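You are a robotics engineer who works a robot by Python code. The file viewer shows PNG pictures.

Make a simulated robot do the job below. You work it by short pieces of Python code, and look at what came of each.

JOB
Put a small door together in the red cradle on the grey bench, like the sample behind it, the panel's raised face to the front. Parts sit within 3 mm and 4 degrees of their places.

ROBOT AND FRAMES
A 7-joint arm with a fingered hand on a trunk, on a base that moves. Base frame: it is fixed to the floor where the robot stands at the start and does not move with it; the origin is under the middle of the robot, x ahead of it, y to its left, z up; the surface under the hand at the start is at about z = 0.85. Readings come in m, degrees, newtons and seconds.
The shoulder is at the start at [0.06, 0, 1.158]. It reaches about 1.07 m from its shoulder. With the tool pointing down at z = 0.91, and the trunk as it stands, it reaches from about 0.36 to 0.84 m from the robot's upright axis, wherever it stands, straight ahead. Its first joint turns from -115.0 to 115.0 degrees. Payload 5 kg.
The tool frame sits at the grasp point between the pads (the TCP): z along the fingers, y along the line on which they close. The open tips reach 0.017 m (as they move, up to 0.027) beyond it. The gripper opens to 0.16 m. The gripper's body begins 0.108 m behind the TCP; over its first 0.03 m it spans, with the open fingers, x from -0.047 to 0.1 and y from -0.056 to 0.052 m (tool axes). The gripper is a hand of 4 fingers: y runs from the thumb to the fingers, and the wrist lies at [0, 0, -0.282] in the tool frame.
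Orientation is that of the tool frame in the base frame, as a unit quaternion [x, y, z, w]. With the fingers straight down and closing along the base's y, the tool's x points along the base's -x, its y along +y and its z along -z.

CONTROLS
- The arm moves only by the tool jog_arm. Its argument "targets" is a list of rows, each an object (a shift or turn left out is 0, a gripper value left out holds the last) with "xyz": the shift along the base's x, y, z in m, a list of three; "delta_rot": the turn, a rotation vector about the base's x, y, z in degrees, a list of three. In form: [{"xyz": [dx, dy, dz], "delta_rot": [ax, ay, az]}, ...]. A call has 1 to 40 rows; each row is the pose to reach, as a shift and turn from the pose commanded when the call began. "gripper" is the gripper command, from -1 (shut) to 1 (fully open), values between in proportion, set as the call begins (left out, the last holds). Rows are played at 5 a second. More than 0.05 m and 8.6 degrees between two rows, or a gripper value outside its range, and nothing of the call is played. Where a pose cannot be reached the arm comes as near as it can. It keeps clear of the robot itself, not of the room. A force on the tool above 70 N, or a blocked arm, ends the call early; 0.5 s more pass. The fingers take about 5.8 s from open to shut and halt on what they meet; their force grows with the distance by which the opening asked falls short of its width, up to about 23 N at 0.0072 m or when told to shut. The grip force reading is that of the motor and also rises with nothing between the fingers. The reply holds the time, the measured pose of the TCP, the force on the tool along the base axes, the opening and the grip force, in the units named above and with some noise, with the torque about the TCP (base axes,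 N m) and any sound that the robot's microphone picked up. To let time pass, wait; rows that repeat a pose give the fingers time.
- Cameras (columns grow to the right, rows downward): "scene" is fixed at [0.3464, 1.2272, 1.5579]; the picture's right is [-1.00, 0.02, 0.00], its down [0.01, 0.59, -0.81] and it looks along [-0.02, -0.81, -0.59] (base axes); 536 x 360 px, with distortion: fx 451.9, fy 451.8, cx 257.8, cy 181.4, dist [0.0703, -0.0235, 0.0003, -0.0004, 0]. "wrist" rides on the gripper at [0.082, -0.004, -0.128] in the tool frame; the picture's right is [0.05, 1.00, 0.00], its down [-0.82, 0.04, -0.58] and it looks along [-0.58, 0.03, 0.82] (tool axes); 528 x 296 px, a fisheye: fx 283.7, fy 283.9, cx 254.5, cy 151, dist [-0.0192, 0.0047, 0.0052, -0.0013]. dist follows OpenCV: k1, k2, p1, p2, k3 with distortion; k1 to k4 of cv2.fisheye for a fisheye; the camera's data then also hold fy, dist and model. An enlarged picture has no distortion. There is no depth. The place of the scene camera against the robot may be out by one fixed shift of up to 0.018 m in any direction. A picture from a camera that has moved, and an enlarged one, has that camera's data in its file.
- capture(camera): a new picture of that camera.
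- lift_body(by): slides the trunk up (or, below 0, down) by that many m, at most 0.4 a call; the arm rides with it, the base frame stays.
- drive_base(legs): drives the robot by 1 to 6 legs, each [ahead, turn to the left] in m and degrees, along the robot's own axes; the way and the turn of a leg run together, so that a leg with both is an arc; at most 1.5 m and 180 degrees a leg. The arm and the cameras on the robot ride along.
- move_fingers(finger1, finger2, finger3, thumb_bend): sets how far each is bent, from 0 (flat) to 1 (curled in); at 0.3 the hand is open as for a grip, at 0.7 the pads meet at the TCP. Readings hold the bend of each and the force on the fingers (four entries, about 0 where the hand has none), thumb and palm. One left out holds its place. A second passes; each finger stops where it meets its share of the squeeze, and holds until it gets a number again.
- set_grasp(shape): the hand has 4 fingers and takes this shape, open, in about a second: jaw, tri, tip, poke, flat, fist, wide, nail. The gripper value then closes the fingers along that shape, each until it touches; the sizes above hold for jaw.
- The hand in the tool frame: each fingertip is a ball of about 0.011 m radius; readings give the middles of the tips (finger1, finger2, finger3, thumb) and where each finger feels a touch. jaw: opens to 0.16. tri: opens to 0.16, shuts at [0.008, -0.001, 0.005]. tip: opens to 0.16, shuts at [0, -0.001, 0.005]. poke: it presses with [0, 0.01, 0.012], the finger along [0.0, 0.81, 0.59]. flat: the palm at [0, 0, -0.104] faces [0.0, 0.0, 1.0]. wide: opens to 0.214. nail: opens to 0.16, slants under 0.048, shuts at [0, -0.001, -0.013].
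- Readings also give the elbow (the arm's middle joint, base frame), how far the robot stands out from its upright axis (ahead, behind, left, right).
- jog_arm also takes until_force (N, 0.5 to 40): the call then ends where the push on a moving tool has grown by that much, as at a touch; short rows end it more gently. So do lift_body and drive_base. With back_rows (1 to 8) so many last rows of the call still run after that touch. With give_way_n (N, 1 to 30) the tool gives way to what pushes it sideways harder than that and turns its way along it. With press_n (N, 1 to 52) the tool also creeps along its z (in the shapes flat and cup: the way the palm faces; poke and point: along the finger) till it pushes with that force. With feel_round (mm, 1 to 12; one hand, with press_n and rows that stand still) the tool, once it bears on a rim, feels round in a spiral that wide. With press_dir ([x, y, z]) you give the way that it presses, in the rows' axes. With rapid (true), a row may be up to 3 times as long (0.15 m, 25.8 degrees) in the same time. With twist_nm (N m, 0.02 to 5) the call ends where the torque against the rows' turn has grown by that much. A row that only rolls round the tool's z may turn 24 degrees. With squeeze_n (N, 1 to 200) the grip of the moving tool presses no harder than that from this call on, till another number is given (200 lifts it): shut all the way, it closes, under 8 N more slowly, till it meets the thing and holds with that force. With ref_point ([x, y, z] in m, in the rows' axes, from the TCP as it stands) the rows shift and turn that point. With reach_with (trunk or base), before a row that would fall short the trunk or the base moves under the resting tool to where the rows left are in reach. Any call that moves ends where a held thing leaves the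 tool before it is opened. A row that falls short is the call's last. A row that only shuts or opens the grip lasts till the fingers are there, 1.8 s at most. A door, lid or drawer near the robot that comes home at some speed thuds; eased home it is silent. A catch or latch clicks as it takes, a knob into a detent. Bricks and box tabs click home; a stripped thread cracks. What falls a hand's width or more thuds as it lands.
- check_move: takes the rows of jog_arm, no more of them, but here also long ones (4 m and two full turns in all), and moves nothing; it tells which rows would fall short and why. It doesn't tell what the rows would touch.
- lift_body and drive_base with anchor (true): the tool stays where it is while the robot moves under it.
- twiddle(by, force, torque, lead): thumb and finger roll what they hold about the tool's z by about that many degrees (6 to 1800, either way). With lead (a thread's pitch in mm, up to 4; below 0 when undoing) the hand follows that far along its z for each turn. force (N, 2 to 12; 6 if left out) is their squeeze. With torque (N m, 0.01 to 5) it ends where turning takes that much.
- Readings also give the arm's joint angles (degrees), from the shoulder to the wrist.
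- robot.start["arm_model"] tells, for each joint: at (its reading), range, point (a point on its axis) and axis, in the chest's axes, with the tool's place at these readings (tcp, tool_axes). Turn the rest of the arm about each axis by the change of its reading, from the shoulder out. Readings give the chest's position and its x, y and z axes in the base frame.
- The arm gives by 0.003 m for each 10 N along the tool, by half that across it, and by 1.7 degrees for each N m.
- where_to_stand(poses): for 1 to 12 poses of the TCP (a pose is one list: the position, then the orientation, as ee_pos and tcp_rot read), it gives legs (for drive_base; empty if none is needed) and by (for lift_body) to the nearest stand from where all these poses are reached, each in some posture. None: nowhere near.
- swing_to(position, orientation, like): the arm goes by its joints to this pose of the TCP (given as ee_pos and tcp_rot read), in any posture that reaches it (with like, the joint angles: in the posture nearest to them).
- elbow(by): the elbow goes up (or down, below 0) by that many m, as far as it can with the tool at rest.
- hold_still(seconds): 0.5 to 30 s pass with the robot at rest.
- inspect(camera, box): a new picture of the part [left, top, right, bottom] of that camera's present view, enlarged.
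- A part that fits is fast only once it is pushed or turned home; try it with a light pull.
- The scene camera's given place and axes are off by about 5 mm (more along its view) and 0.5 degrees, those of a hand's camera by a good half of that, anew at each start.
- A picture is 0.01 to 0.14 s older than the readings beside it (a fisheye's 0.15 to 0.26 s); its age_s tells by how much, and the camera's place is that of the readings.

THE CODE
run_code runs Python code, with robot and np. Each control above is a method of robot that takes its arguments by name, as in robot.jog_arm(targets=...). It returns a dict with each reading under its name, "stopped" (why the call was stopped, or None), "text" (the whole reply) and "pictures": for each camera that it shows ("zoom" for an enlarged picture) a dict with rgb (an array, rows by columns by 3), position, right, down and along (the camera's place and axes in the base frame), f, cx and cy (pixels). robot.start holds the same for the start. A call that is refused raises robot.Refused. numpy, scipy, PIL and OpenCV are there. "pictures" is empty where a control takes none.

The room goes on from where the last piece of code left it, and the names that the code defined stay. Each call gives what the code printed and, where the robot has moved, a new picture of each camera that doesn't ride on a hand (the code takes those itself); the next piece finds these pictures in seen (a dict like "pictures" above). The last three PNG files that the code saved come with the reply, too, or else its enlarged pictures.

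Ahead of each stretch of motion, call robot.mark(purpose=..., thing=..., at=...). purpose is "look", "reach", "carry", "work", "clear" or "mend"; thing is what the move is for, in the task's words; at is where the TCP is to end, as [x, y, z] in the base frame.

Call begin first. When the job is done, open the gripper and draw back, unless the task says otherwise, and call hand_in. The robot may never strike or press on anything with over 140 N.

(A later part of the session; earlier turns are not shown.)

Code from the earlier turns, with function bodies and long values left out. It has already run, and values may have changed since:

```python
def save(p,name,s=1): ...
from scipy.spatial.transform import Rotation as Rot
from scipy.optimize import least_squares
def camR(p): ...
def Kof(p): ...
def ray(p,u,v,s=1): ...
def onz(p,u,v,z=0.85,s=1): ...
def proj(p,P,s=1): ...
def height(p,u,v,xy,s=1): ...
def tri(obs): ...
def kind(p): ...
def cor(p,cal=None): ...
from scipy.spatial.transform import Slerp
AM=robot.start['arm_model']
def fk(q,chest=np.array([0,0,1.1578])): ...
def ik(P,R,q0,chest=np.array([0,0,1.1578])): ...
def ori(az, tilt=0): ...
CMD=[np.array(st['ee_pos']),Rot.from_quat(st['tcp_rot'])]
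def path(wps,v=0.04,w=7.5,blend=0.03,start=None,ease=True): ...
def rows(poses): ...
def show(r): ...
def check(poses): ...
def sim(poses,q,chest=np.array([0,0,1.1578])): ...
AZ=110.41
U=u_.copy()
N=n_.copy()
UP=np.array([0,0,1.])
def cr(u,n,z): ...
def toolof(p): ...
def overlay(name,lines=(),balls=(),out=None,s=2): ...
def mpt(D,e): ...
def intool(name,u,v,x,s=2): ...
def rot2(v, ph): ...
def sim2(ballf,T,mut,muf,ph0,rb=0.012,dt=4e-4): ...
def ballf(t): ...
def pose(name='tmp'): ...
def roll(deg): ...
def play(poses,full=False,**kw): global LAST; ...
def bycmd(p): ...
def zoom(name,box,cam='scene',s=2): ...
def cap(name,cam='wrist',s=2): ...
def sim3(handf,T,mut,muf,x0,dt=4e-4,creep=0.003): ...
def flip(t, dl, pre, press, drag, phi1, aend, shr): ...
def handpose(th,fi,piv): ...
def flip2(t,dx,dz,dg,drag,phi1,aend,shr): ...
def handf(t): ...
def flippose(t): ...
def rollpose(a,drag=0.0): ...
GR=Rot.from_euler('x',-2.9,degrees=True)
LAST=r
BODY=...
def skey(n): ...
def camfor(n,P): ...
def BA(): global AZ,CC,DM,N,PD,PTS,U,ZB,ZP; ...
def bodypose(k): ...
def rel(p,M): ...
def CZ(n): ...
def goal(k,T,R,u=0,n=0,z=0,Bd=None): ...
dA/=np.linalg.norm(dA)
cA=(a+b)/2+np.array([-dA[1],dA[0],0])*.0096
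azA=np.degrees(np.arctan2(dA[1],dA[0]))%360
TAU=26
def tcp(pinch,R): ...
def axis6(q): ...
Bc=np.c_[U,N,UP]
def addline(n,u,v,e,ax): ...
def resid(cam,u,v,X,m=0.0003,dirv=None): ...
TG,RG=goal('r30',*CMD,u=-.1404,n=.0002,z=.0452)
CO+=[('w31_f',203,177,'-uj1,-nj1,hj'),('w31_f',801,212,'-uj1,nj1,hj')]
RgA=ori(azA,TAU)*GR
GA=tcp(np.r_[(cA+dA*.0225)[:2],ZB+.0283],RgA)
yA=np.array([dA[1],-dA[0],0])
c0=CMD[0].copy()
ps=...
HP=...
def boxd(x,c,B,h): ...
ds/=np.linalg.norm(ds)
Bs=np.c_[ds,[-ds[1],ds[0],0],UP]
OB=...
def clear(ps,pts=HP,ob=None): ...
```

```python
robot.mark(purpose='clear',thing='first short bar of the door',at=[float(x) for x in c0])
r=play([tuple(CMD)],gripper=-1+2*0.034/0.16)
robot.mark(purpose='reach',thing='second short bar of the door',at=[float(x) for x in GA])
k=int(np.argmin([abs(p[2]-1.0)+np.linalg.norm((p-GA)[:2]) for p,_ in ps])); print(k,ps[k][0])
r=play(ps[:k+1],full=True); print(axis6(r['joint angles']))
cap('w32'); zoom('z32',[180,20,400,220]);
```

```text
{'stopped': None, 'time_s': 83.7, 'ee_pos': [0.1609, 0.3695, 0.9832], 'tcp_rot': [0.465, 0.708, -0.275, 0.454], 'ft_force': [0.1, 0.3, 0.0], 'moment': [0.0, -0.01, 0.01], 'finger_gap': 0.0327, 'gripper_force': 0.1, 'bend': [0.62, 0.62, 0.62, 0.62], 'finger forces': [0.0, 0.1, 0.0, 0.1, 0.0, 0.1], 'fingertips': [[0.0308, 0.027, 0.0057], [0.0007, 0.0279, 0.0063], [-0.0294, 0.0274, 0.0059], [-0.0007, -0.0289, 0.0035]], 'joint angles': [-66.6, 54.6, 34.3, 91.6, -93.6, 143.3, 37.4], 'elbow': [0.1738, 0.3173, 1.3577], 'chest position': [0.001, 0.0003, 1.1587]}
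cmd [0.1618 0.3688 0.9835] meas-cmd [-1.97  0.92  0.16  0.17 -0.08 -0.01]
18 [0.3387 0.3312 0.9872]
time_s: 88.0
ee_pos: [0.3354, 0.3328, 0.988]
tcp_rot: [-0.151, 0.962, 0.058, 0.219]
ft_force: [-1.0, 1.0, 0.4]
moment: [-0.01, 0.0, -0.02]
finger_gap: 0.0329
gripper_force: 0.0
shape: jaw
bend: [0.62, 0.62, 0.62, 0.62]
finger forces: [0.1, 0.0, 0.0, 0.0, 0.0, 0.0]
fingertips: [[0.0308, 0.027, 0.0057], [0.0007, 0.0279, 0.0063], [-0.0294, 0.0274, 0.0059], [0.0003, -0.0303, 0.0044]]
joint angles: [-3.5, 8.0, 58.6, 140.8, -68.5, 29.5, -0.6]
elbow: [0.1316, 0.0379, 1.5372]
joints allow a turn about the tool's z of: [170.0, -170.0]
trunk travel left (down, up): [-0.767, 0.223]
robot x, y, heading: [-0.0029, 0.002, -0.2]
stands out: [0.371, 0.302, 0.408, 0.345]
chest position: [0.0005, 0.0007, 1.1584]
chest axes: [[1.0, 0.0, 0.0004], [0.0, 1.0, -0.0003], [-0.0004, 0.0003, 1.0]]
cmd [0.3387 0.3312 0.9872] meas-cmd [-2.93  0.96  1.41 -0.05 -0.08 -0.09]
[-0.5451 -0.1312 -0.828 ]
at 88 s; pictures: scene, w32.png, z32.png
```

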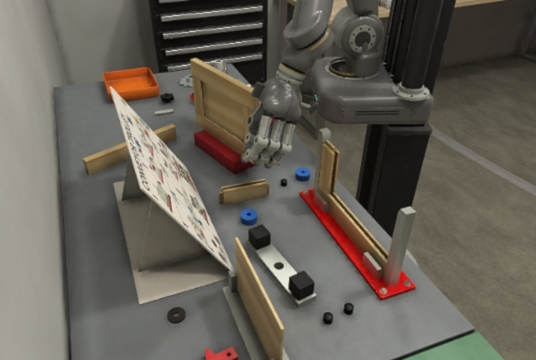

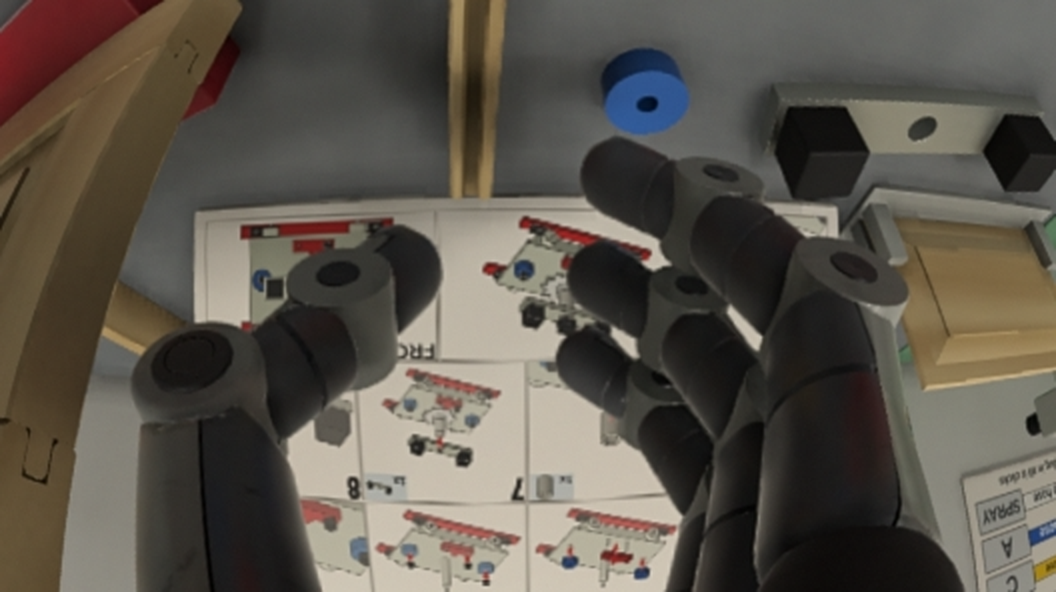

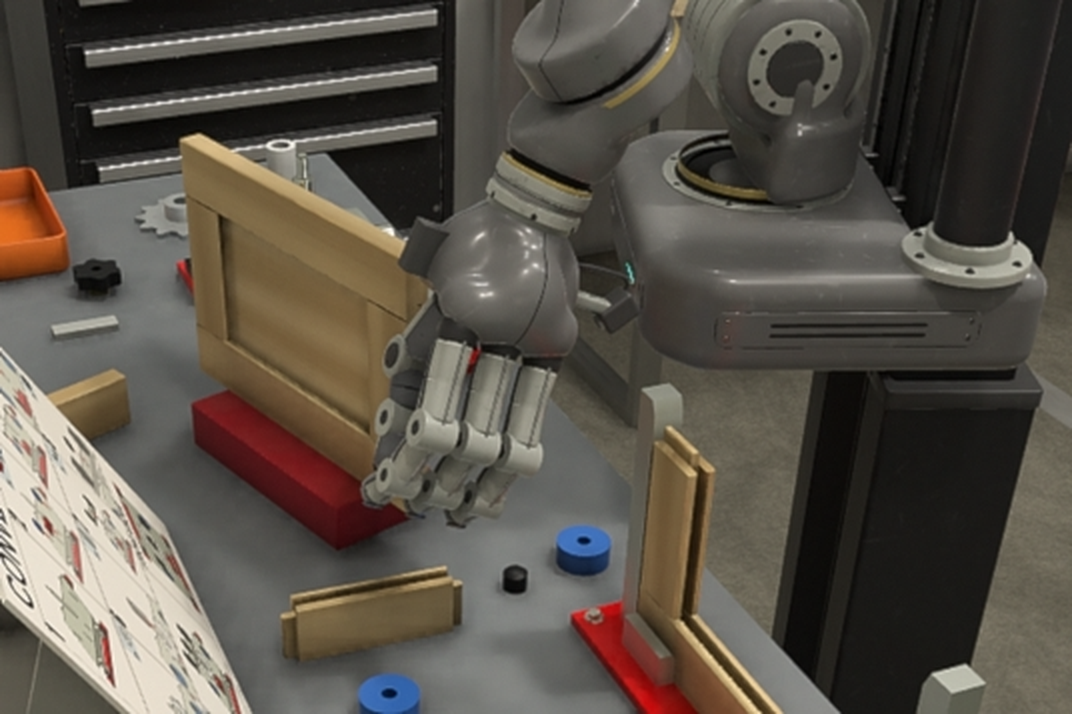

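```python
zoom('w32_p',[425,90,528,200],'wrist')
r=play(path([(GA+UP*.04+yA*.001,RgA)],v=0.02)); print(axis6(r['joint angles']))
zoom('w33_all',[140,0,390,270],'wrist'); zoom('z33',[180,20,400,220]);
```

```text
{'stopped': None, 'time_s': 89.5, 'ee_pos': [0.3383, 0.3253, 0.923], 'tcp_rot': [-0.149, 0.963, 0.058, 0.218], 'ft_force': [0.3, -0.2, 0.3], 'moment': [0.01, 0.0, 0.02], 'finger_gap': 0.0329, 'gripper_force': 0.1, 'bend': [0.62, 0.62, 0.62, 0.62], 'finger forces': [0.0, 0.1, 0.0, 0.0, 0.0, 0.1], 'fingertips': [[0.0308, 0.027, 0.0057], [0.0007, 0.0279, 0.0063], [-0.0294, 0.0274, 0.0059], [0.0003, -0.0303, 0.0044]], 'joint angles': [-14.3, 20.3, 47.7, 143.3, -100.5, 33.6, 27.1], 'elbow': [0.2056, 0.0692, 1.5123], 'chest position': [0.0009, 0.0006, 1.1583]}
cmd [0.3387 0.3246 0.9235] meas-cmd [-0.7   0.02  0.31  0.02  0.03  0.05]
[-0.3382 -0.4886 -0.8043]
at 90 s; pictures: scene, w32_p.png, w33_all.png, z33.png
```

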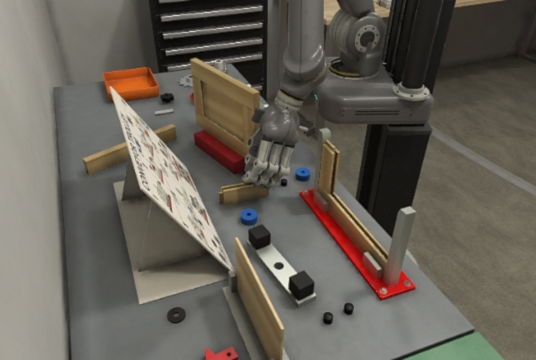

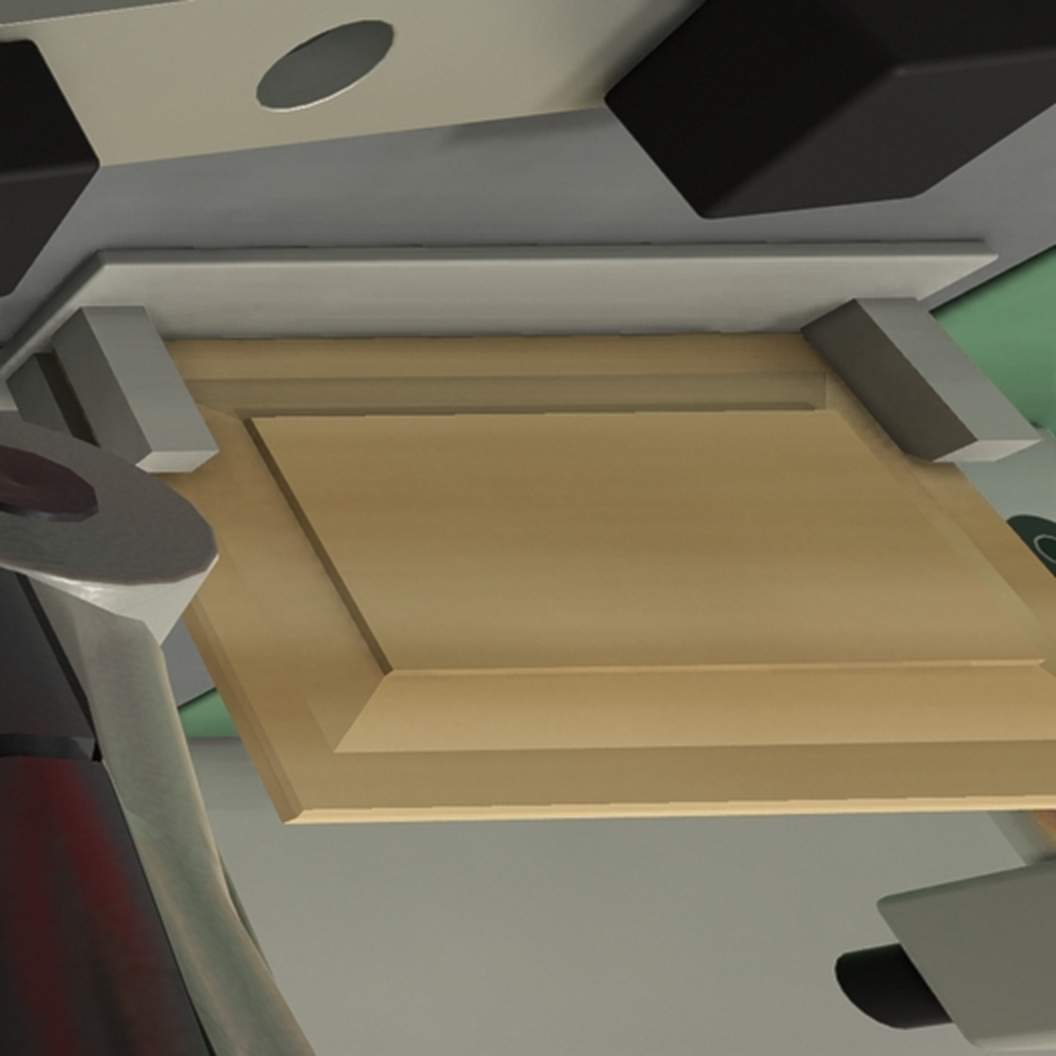

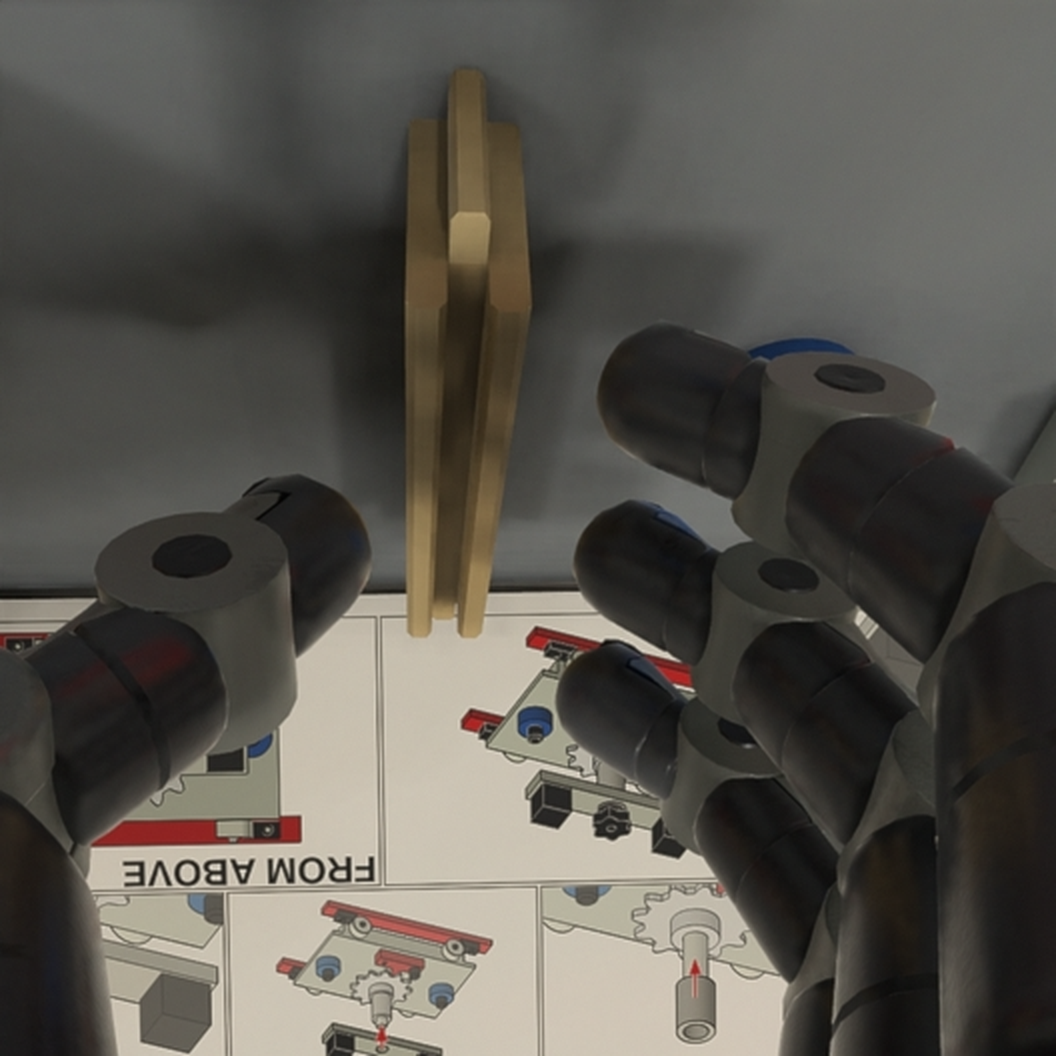

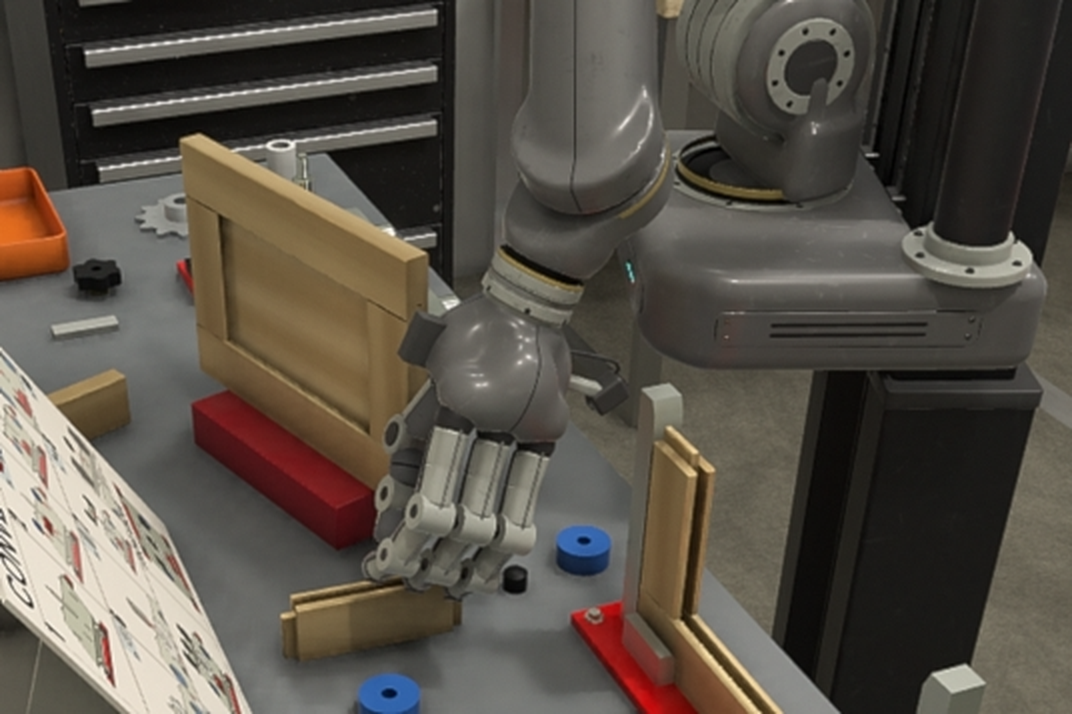

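```python
X=[onz(CZ('w33_all'),u,v,ZB+.0437,2) for u,v in [(405,302),(532,305),(407,632),(482,632)]]
a=(X[0]+X[1])/2;b=(X[2]+X[3])/2; print(np.linalg.norm(X[0]-X[1]),np.linalg.norm(X[2]-X[3]),np.linalg.norm(a-b),(a+b)/2,np.degrees(np.arctan2(*(a-b)[1::-1]))%360,cA,azA)
Y=[onz(CZ('w33_all'),u,v,ZB+.0005,2) for u,v in [(409,120),(520,126)]]; print((Y[0]+Y[1])/2,a)
```

```text
0.01888569503785148 0.018816408129607314 0.10804818081466641 [0.3616 0.3293 0.8944] 197.1395235758896 [0.3627 0.3306 0.8514] 197.0142354438485
[0.3103 0.3135 0.8512] [0.31   0.3133 0.8944]
at 90 s; pictures: none, as the robot has not moved
```

```python
cA=np.array([.3630,.3297,0]); azA=197.12; dA=np.array([np.cos(np.radians(azA)),np.sin(np.radians(azA)),0])
RgA=ori(azA,TAU)*GR; GA=tcp(np.r_[(cA+dA*.0225)[:2],ZB+.0277],RgA)
r=play([(GA+UP*h,RgA) for h in (.033,.022,.012,.006)])
r=play([(GA+UP*h,RgA) for h in (.003,.001,0)],until_force=2.5)
r=play([tuple(CMD)],gripper=-1,squeeze_n=9,full=True)
zoom('w34_all',[140,20,390,290],'wrist'); zoom('z34',[205,130,325,210]);
```

```text
{'stopped': None, 'time_s': 90.6, 'ee_pos': [0.3376, 0.3255, 0.89], 'tcp_rot': [-0.149, 0.963, 0.058, 0.218], 'ft_force': [0.0, -0.2, -0.3], 'moment': [-0.03, -0.02, 0.01], 'finger_gap': 0.0329, 'gripper_force': 0.1, 'bend': [0.62, 0.62, 0.62, 0.62], 'finger forces': [0.0, 0.0, 0.0, 0.0, 0.1, 0.0], 'fingertips': [[0.0308, 0.027, 0.0057], [0.0007, 0.0279, 0.0063], [-0.0294, 0.0274, 0.0059], [0.0003, -0.0303, 0.0044]], 'joint angles': [-17.2, 27.4, 44.4, 143.3, -113.8, 38.1, 36.3], 'elbow': [0.2466, 0.0852, 1.4907], 'chest position': [0.0, 0.0006, 1.1582]}
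cmd [0.3393 0.3227 0.8889] meas-cmd [-1.86  2.18  0.54  0.08  0.03  0.19]
{'stopped': None, 'time_s': 91.5, 'ee_pos': [0.3384, 0.3219, 0.8834], 'tcp_rot': [-0.149, 0.963, 0.058, 0.218], 'ft_force': [-0.2, -0.6, -0.4], 'moment': [-0.02, -0.01, -0.02], 'finger_gap': 0.0329, 'gripper_force': 0.2, 'bend': [0.62, 0.62, 0.62, 0.62], 'finger forces': [0.0, 0.0, 0.0, 0.0, 0.1, 0.0], 'fingertips': [[0.0308, 0.027, 0.0057], [0.0007, 0.0279, 0.0063], [-0.0294, 0.0274, 0.0059], [0.0003, -0.0303, 0.0044]], 'joint angles': [-17.3, 28.5, 43.8, 143.3, -115.9, 38.7, 37.5], 'elbow': [0.2529, 0.0899, 1.4835], 'chest position': [-0.0003, 0.0004, 1.1582]}
cmd [0.3393 0.3227 0.8829] meas-cmd [-0.73 -0.86  0.68  0.03  0.02  0.19]
time_s: 93.2
ee_pos: [0.3384, 0.3222, 0.8836]
tcp_rot: [-0.149, 0.962, 0.058, 0.22]
ft_force: [-0.8, -0.4, -0.7]
mean force: [-0.05, 0.0, 0.15]
moment: [0.0, -0.01, -0.02]
finger_gap: 0.015
gripper_force: 8.9
shape: jaw
bend: [0.66, 0.66, 0.66, 0.67]
finger forces: [2.6, 4.0, 2.2, 0.0, 9.0, 0.0]
fingertips: [[0.0298, 0.0186, 0.0063], [-0.0004, 0.0194, 0.0057], [-0.0306, 0.0188, 0.006], [-0.0001, -0.0189, 0.0043]]
touch: [[0.0309, 0.0101, 0.0057], [0.0008, 0.01, 0.006], [-0.0298, 0.0101, 0.0047], [-0.0004, -0.0097, 0.0047]]
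joint angles: [-17.3, 28.5, 43.9, 143.4, -116.0, 38.7, 37.6]
elbow: [0.2529, 0.0899, 1.4835]
joints allow a turn about the tool's z of: [190.0, -280.0]
trunk travel left (down, up): [-0.767, 0.223]
robot x, y, heading: [-0.0029, 0.002, -0.2]
stands out: [0.377, 0.302, 0.394, 0.345]
chest position: [-0.0002, 0.0005, 1.1582]
chest axes: [[1.0, 0.0, 0.0], [0.0, 1.0, -0.0002], [0.0, 0.0002, 1.0]]
cmd [0.3393 0.3227 0.8829] meas-cmd [-0.76 -0.57  0.88  0.03 -0.13  0.17]
at 93 s; pictures: scene, w34_all.png, z34.png
```

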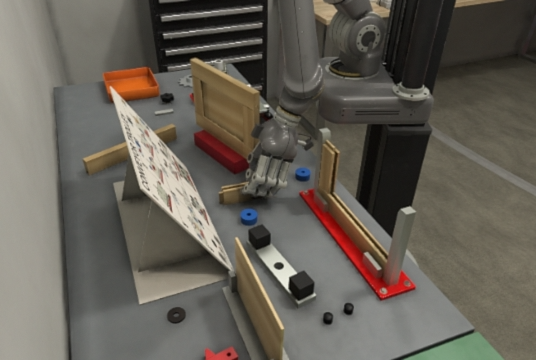

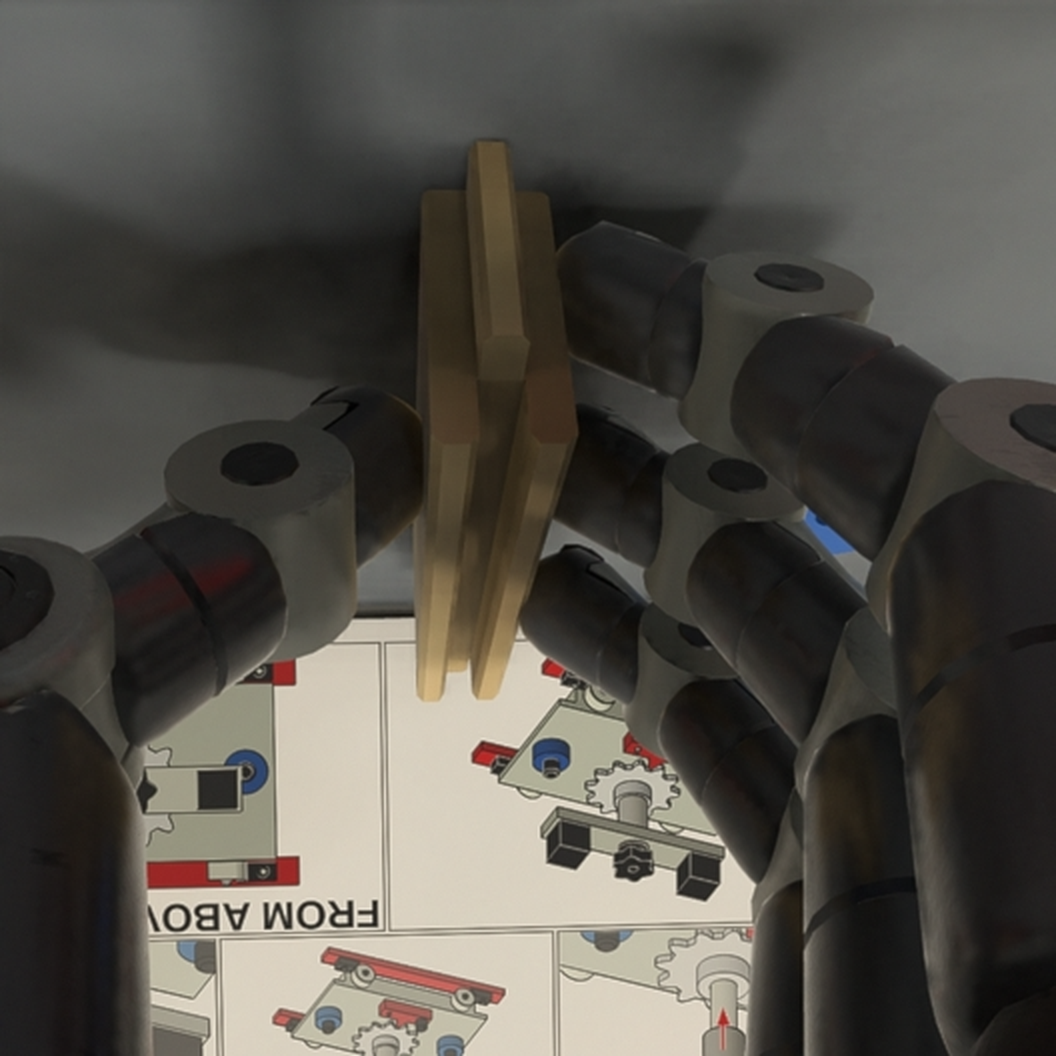

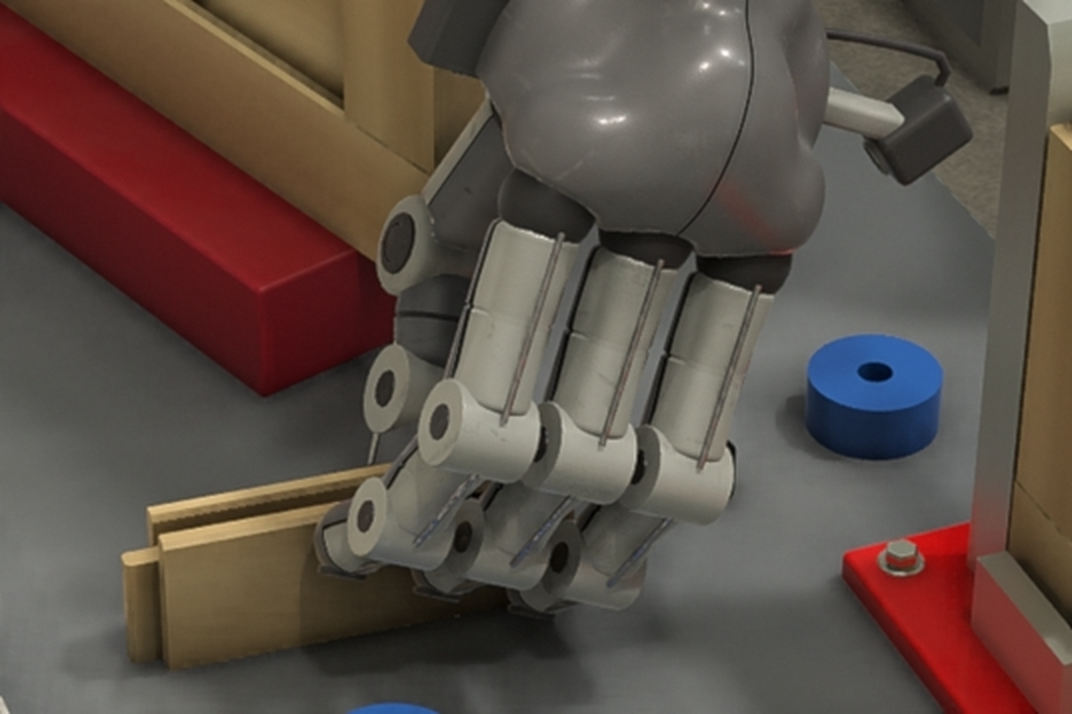

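```python
RpL=ori(AZ,TAU-90)*GR; PL=tcp(cr(.1403-.0283,0,ZP+.0452+.055+.0225),RpL)
railpts=[(RpL.inv().apply(cr(.1403-w,0,ZP+.1+s)-PL),.008) for w in (0.006,.04) for s in (-.06,0,.06)]
ps=path([(GA+UP*.06+yA*.012,RgA),([.32,.39,1.05],ori(185,18)*GR),([.215,.53,1.10],ori(140,-28)*GR),(PL+UP*.085-U*.03+N*.01,ori(AZ+2,-60)*GR)],v=0.03,w=6.5,blend=.025); print(len(ps)); check(ps+[(PL,RpL)]); clear(ps,HP+railpts)
robot.mark(purpose='carry',thing='second short bar of the door',at=[float(x) for x in PL])
```

```text
24
every row is in reach
fingertips at the last pose, as now bent (base frame): [[0.099, 0.594, 1.011], [0.103, 0.582, 0.984], [0.108, 0.57, 0.957], [0.068, 0.569, 0.984]]
postR 0.0066 row 3 pt 7
postL 0.0305 row 23 pt 14
railR 0.0328 row 3 pt 7
sample 0.0089 row 0 pt 0
at 93 s; pictures: scene
```

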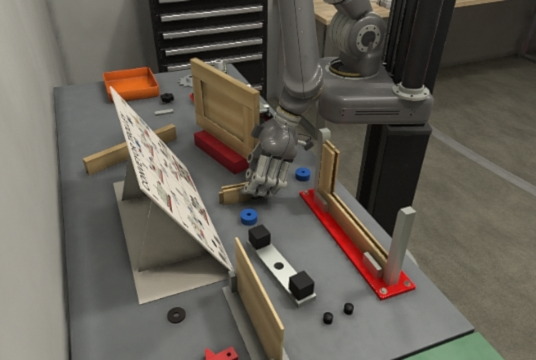

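```python
ps=path([(GA+UP*.12+yA*.008-dA*.004,ori(azA,24)*GR),([.32,.39,1.07],ori(185,15)*GR),([.215,.53,1.10],ori(140,-28)*GR),(PL+UP*.085-U*.03+N*.01,ori(AZ+2,-60)*GR)],v=0.028,w=6.5,blend=.02); print(len(ps)); clear(ps,HP+railpts)
r=play(ps,full=True); print(axis6(r['joint angles']))
cap('w35'); zoom('z35',[270,40,500,260]);
```

```text
25
postR 0.0292 row 2 pt 7
postL 0.0305 row 24 pt 14
railR 0.0495 row 2 pt 7
sample 0.0075 row 0 pt 0
time_s: 98.7
ee_pos: [0.1062, 0.5465, 1.0719]
tcp_rot: [0.493, 0.711, 0.298, -0.402]
ft_force: [-0.4, 0.8, -1.3]
moment: [-0.02, 0.01, 0.01]
finger_gap: 0.0149
gripper_force: 8.8
shape: jaw
bend: [0.66, 0.66, 0.66, 0.67]
finger forces: [2.4, 5.1, 1.9, 0.0, 9.3, 0.0]
fingertips: [[0.0297, 0.0179, 0.0059], [-0.0002, 0.0176, 0.0057], [-0.0306, 0.0188, 0.006], [-0.0001, -0.0189, 0.0043]]
touch: [[0.0304, 0.0096, 0.0047], [0.0006, 0.0102, 0.0062], [-0.0301, 0.011, 0.0056], [-0.0004, -0.0094, 0.0045]]
joint angles: [3.8, 47.3, 84.5, 139.6, 18.8, -16.6, 24.1]
elbow: [0.3493, 0.0198, 1.4166]
joints allow a turn about the tool's z of: [210.0, -300.0]
trunk travel left (down, up): [-0.767, 0.223]
robot x, y, heading: [-0.0029, 0.002, -0.2]
stands out: [0.437, 0.302, 0.588, 0.345]
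chest position: [0.0, 0.0005, 1.1578]
chest axes: [[1.0, 0.0, -0.0003], [0.0, 1.0, -0.0002], [0.0003, 0.0002, 1.0]]
cmd [0.107  0.546  1.0705] meas-cmd [-0.93 -0.62  0.2  -0.26 -0.04  0.06]
[-0.6234  0.6555  0.4262]
at 99 s; pictures: scene, w35.png, z35.png
```

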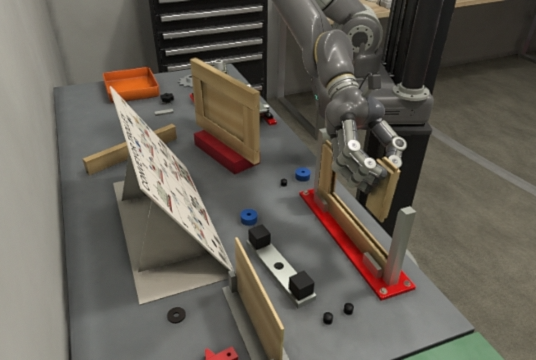

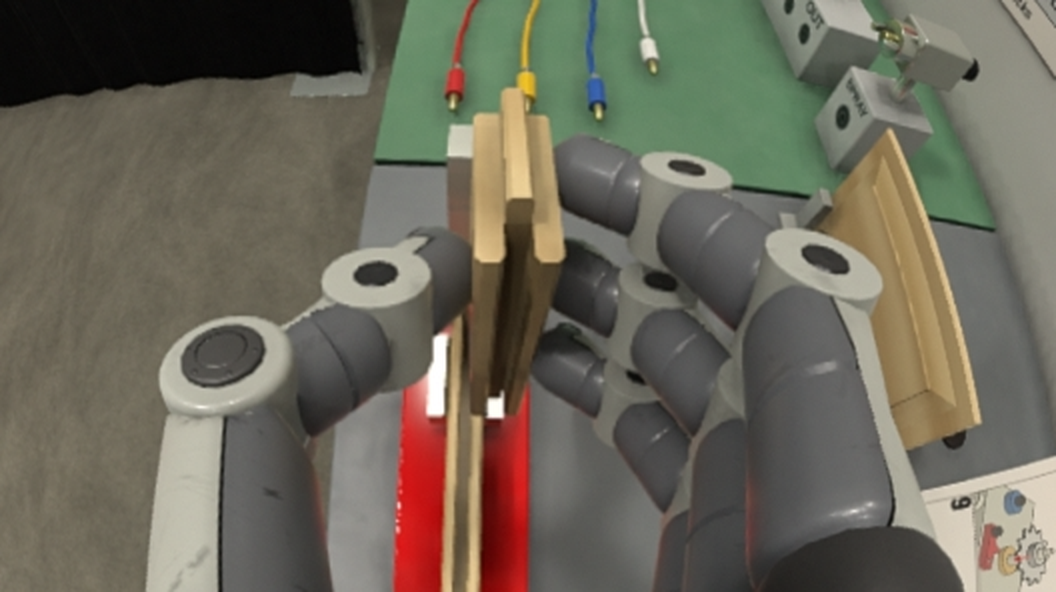

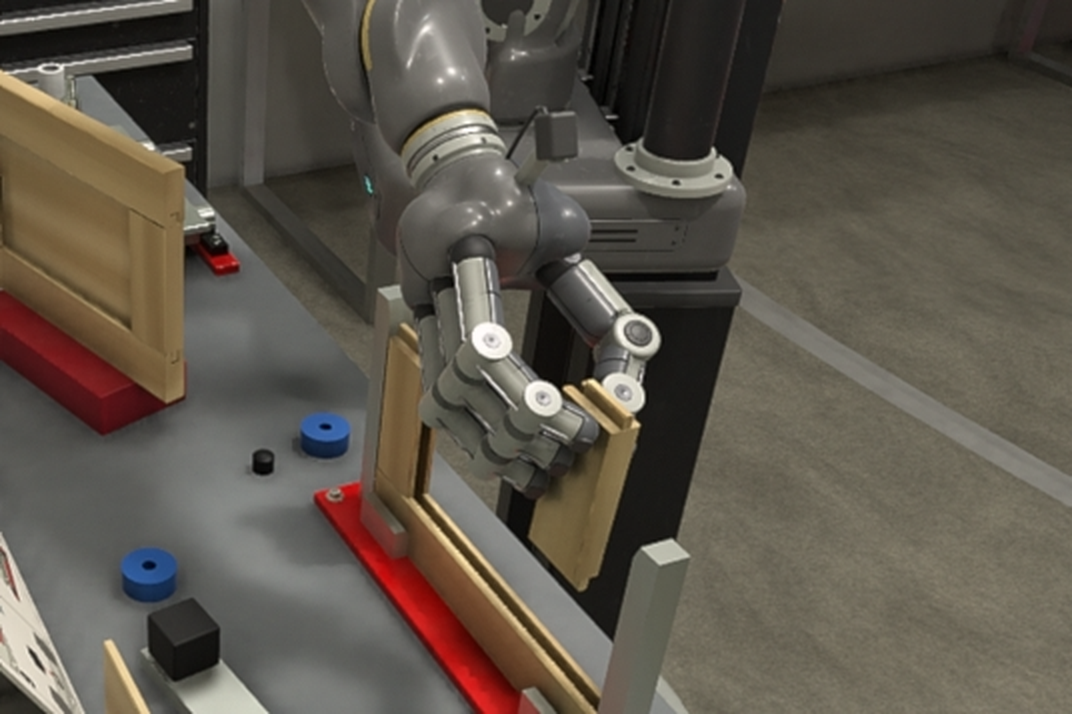

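```python
def circ(c,ax,rad,n=24):
    e=np.cross(ax,[.3,.5,.8]); e/=np.linalg.norm(e); g=np.cross(ax,e); t=np.linspace(0,2*np.pi,n+1); return c+rad*(np.outer(np.cos(t),e)+np.outer(np.sin(t),g))
def wristgeo(q,T,R):
    w=T+R.apply([0,0,-.282]); a=-axis6(q); return [circ(w+a*s,a,rad) for s,rad in ((0.0,.05),(.025,.05),(.05,.05),(.075,.045))]+[circ(T+R.apply([0,0,z]),R.apply([0,0,1]),rad) for z,rad in((-.19,.033),(-.215,.033),(-.245,.04))]
def ov(name,q,T,R): overlay(name,lines=[(C[i],C[i+1],[(0,255,0),(255,0,255),(0,255,255),(255,255,0),(255,0,0),(255,0,0),(255,0,0)][j]) for j,C in enumerate(wristgeo(q,T,R)) for i in range(len(C)-1)])
ov('z35',LAST['joint angles'],*CMD)
ov('z33',[-14.3,20.3,47.7,143.3,-100.5,33.6,27.1],np.array([0.3383,0.3253,0.923]),Rot.from_quat([-0.149,0.963,0.058,0.218]))
ov('z7b',[-8.4,47.5,-3.0,88.1,-46.4,49.6,-93.4],np.array([0.7158,-0.0443,0.882]),Rot.from_quat([-0.181,0.959,-0.213,0.041]))
def ikz(P,R,q0,ez):
    lo,hi=np.array(AM['range']).T
    def f(q):
        p,r,pts=fk(q); return np.r_[(p-P)*1000,Rot.from_matrix(r@R.as_matrix().T).as_rotvec()*300,(pts[3,0]-ez)*300,(q-q0)*0.005]
    s=least_squares(f,np.clip(q0,lo+.01,hi-.01),bounds=(lo,hi)); return s.x,np.linalg.norm(s.fun[:6])
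q=np.array(LAST['joint angles'])
for p_,r_ in path([(PL,RpL)],v=.015,ease=False): q,e=ikz(p_,r_,q,.349)
q1=q.copy()
for xs in ([.349,.38,.41,.43],[.32,.28,.24,.2,.16,.12,.08,.04,0]):
    q=q1.copy()
    for ex in xs:
        q,e=ikz(PL,RpL,q,ex); X=np.concatenate(wristgeo(q,PL,RpL)); print(ex,q.round(0),round(e,1),fk(q)[2][3].round(2),(-axis6(q)).round(2),[round(min(boxd(x,*OB[k]) for x in X),3) for k in ('postR','railR','sample')])
```

```text
0.349 [-16.  51.  61. 139.  -6. -38.  55.] 0.0 [0.35 0.12 1.39] [ 0.89 -0.42 -0.21] [np.float64(0.012), np.float64(0.022), np.float64(0.115)]
0.38 [-12.  58.  66. 139.   3. -37.  41.] 0.0 [0.38 0.11 1.35] [ 0.77 -0.53 -0.36] [np.float64(0.005), np.float64(0.022), np.float64(0.111)]
0.41 [ -8.  66.  71. 139.  14. -36.  23.] 0.0 [0.41 0.09 1.3 ] [ 0.58 -0.65 -0.49] [np.float64(0.0), np.float64(0.022), np.float64(0.106)]
0.43 [ -6.  75.  75. 139.  25. -38.   7.] 0.0 [0.43 0.08 1.25] [ 0.37 -0.75 -0.55] [np.float64(0.0), np.float64(0.022), np.float64(0.108)]
0.32 [-21.  45.  56. 139. -11. -41.  66.] 0.0 [0.32 0.13 1.41] [ 0.94 -0.33 -0.08] [np.float64(0.014), np.float64(0.022), np.float64(0.113)]
0.28 [-28.  39.  48. 139. -17. -45.  79.] 0.0 [0.28 0.15 1.44] [ 0.97 -0.24  0.09] [np.float64(0.017), np.float64(0.022), np.float64(0.108)]
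0.24 [-37.  34.  38. 139. -20. -49.  90.] 0.0 [0.24 0.17 1.46] [ 0.96 -0.16  0.24] [np.float64(0.018), np.float64(0.022), np.float64(0.106)]
0.2 [-48.  31.  26. 139. -22. -53.  99.] 0.0 [0.2  0.18 1.47] [ 0.92 -0.11  0.36] [np.float64(0.018), np.float64(0.022), np.float64(0.107)]
0.16 [-60.  28.  13. 139. -23. -58. 108.] 0.0 [0.16 0.19 1.48] [ 0.88 -0.07  0.47] [np.float64(0.018), np.float64(0.022), np.float64(0.11)]
0.12 [-74.  28.  -1. 139. -23. -63. 116.] 0.0 [0.12 0.21 1.48] [ 0.82 -0.04  0.57] [np.float64(0.018), np.float64(0.022), np.float64(0.114)]
0.08 [-88.  29. -16. 139. -22. -68. 123.] 0.0 [0.08 0.22 1.48] [ 0.75 -0.01  0.66] [np.float64(0.018), np.float64(0.022), np.float64(0.119)]
0.04 [-100.   31.  -28.  139.  -20.  -73.  130.] 0.0 [0.04 0.23 1.47] [0.67 0.   0.74] [np.float64(0.018), np.float64(0.022), np.float64(0.125)]
0 [-110.   35.  -39.  139.  -18.  -78.  138.] 0.0 [0.   0.24 1.46] [0.59 0.01 0.81] [np.float64(0.018), np.float64(0.022), np.float64(0.13)]
at 99 s; pictures: z35_o.png, z33_o.png, z7b_o.png
```

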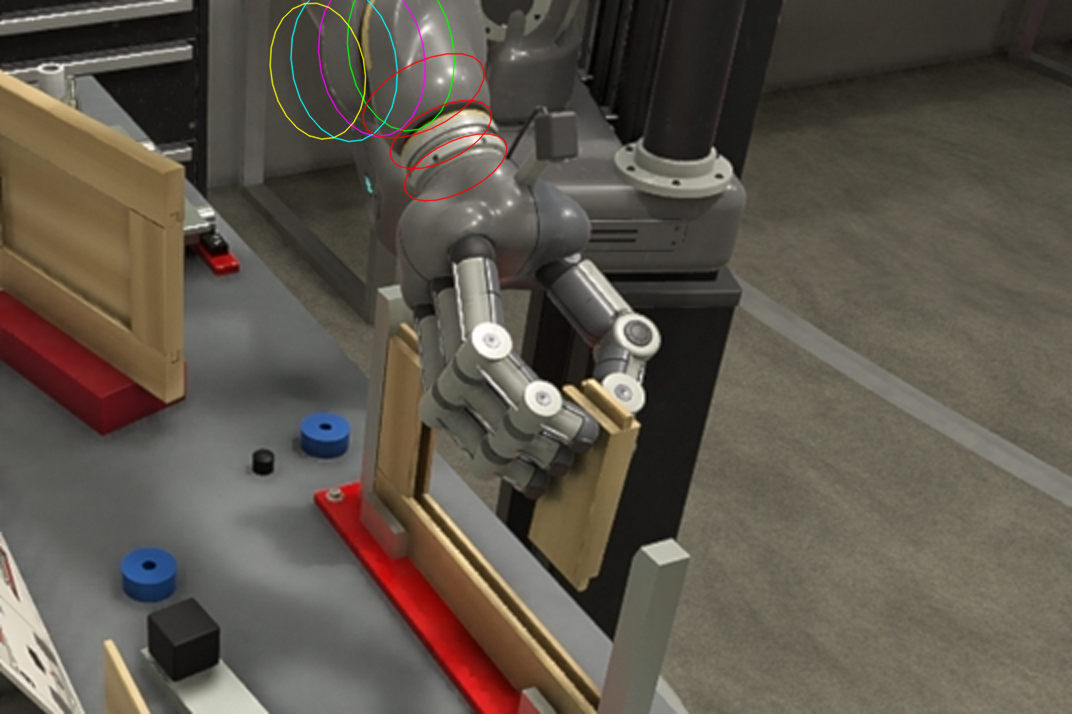

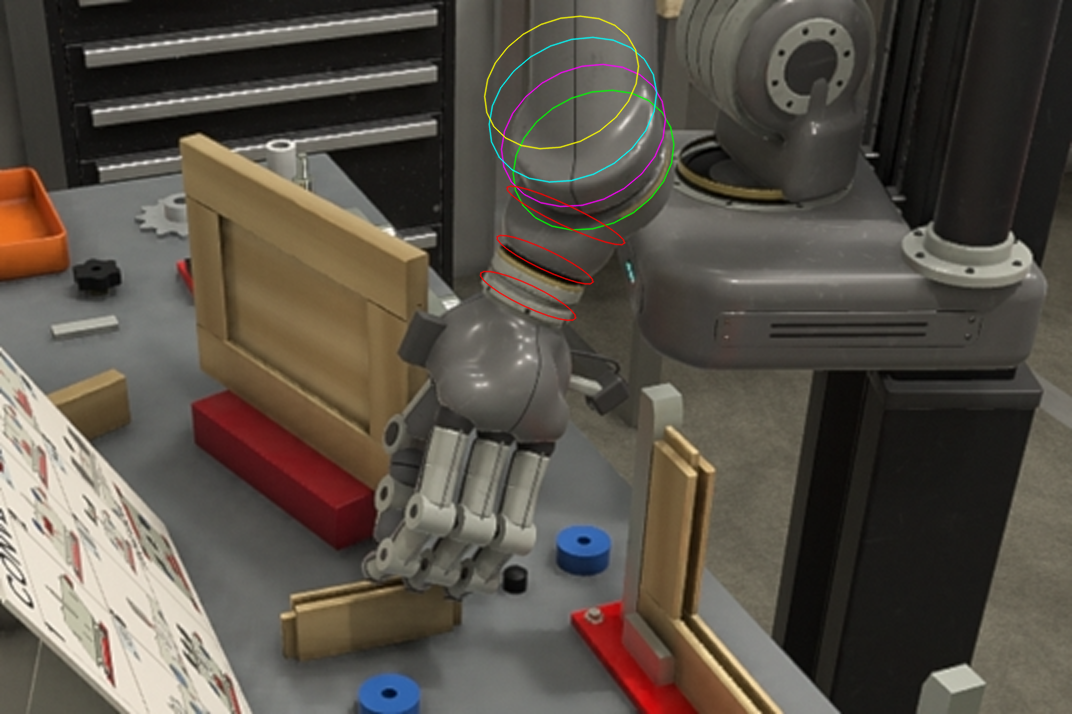

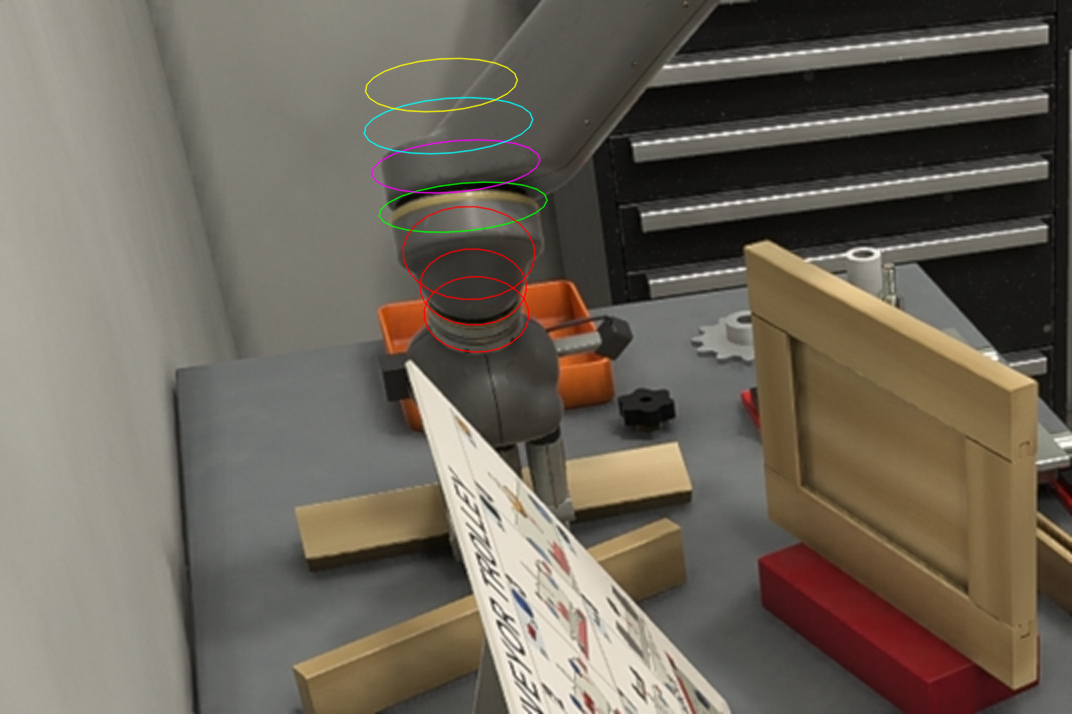

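```python
r=play(path([(PL+UP*.03-U*.008,RpL)],v=0.02)); print(axis6(r['joint angles']))
zoom('z36',[270,40,500,260]); zoom('z36b',[340,180,445,250]); zoom('w36',[165,30,355,220],'wrist');
```

```text
{'stopped': None, 'time_s': 100.1, 'ee_pos': [0.089, 0.5656, 1.016], 'tcp_rot': [0.495, 0.687, 0.321, -0.423], 'ft_force': [0.2, -0.4, -0.5], 'moment': [0.0, 0.01, -0.05], 'finger_gap': 0.0133, 'gripper_force': 8.8, 'bend': [0.66, 0.66, 0.66, 0.67], 'finger forces': [1.8, 4.7, 1.9, 0.0, 8.5, 0.0], 'fingertips': [[0.0291, 0.0179, 0.0073], [-0.0002, 0.0176, 0.0057], [-0.0306, 0.0188, 0.006], [-0.0011, -0.0203, 0.005]], 'joint angles': [-5.8, 60.9, 75.0, 140.4, 15.4, -33.6, 25.4], 'elbow': [0.3965, 0.0709, 1.3374], 'chest position': [-0.0004, 0.0006, 1.1579]}
cmd [0.0899 0.5631 1.0155] meas-cmd [-2.24  1.55  0.07 -0.15  0.12  0.07]
[-0.6059  0.6372  0.4763]
at 100 s; pictures: scene, z36.png, z36b.png, w36.png
```

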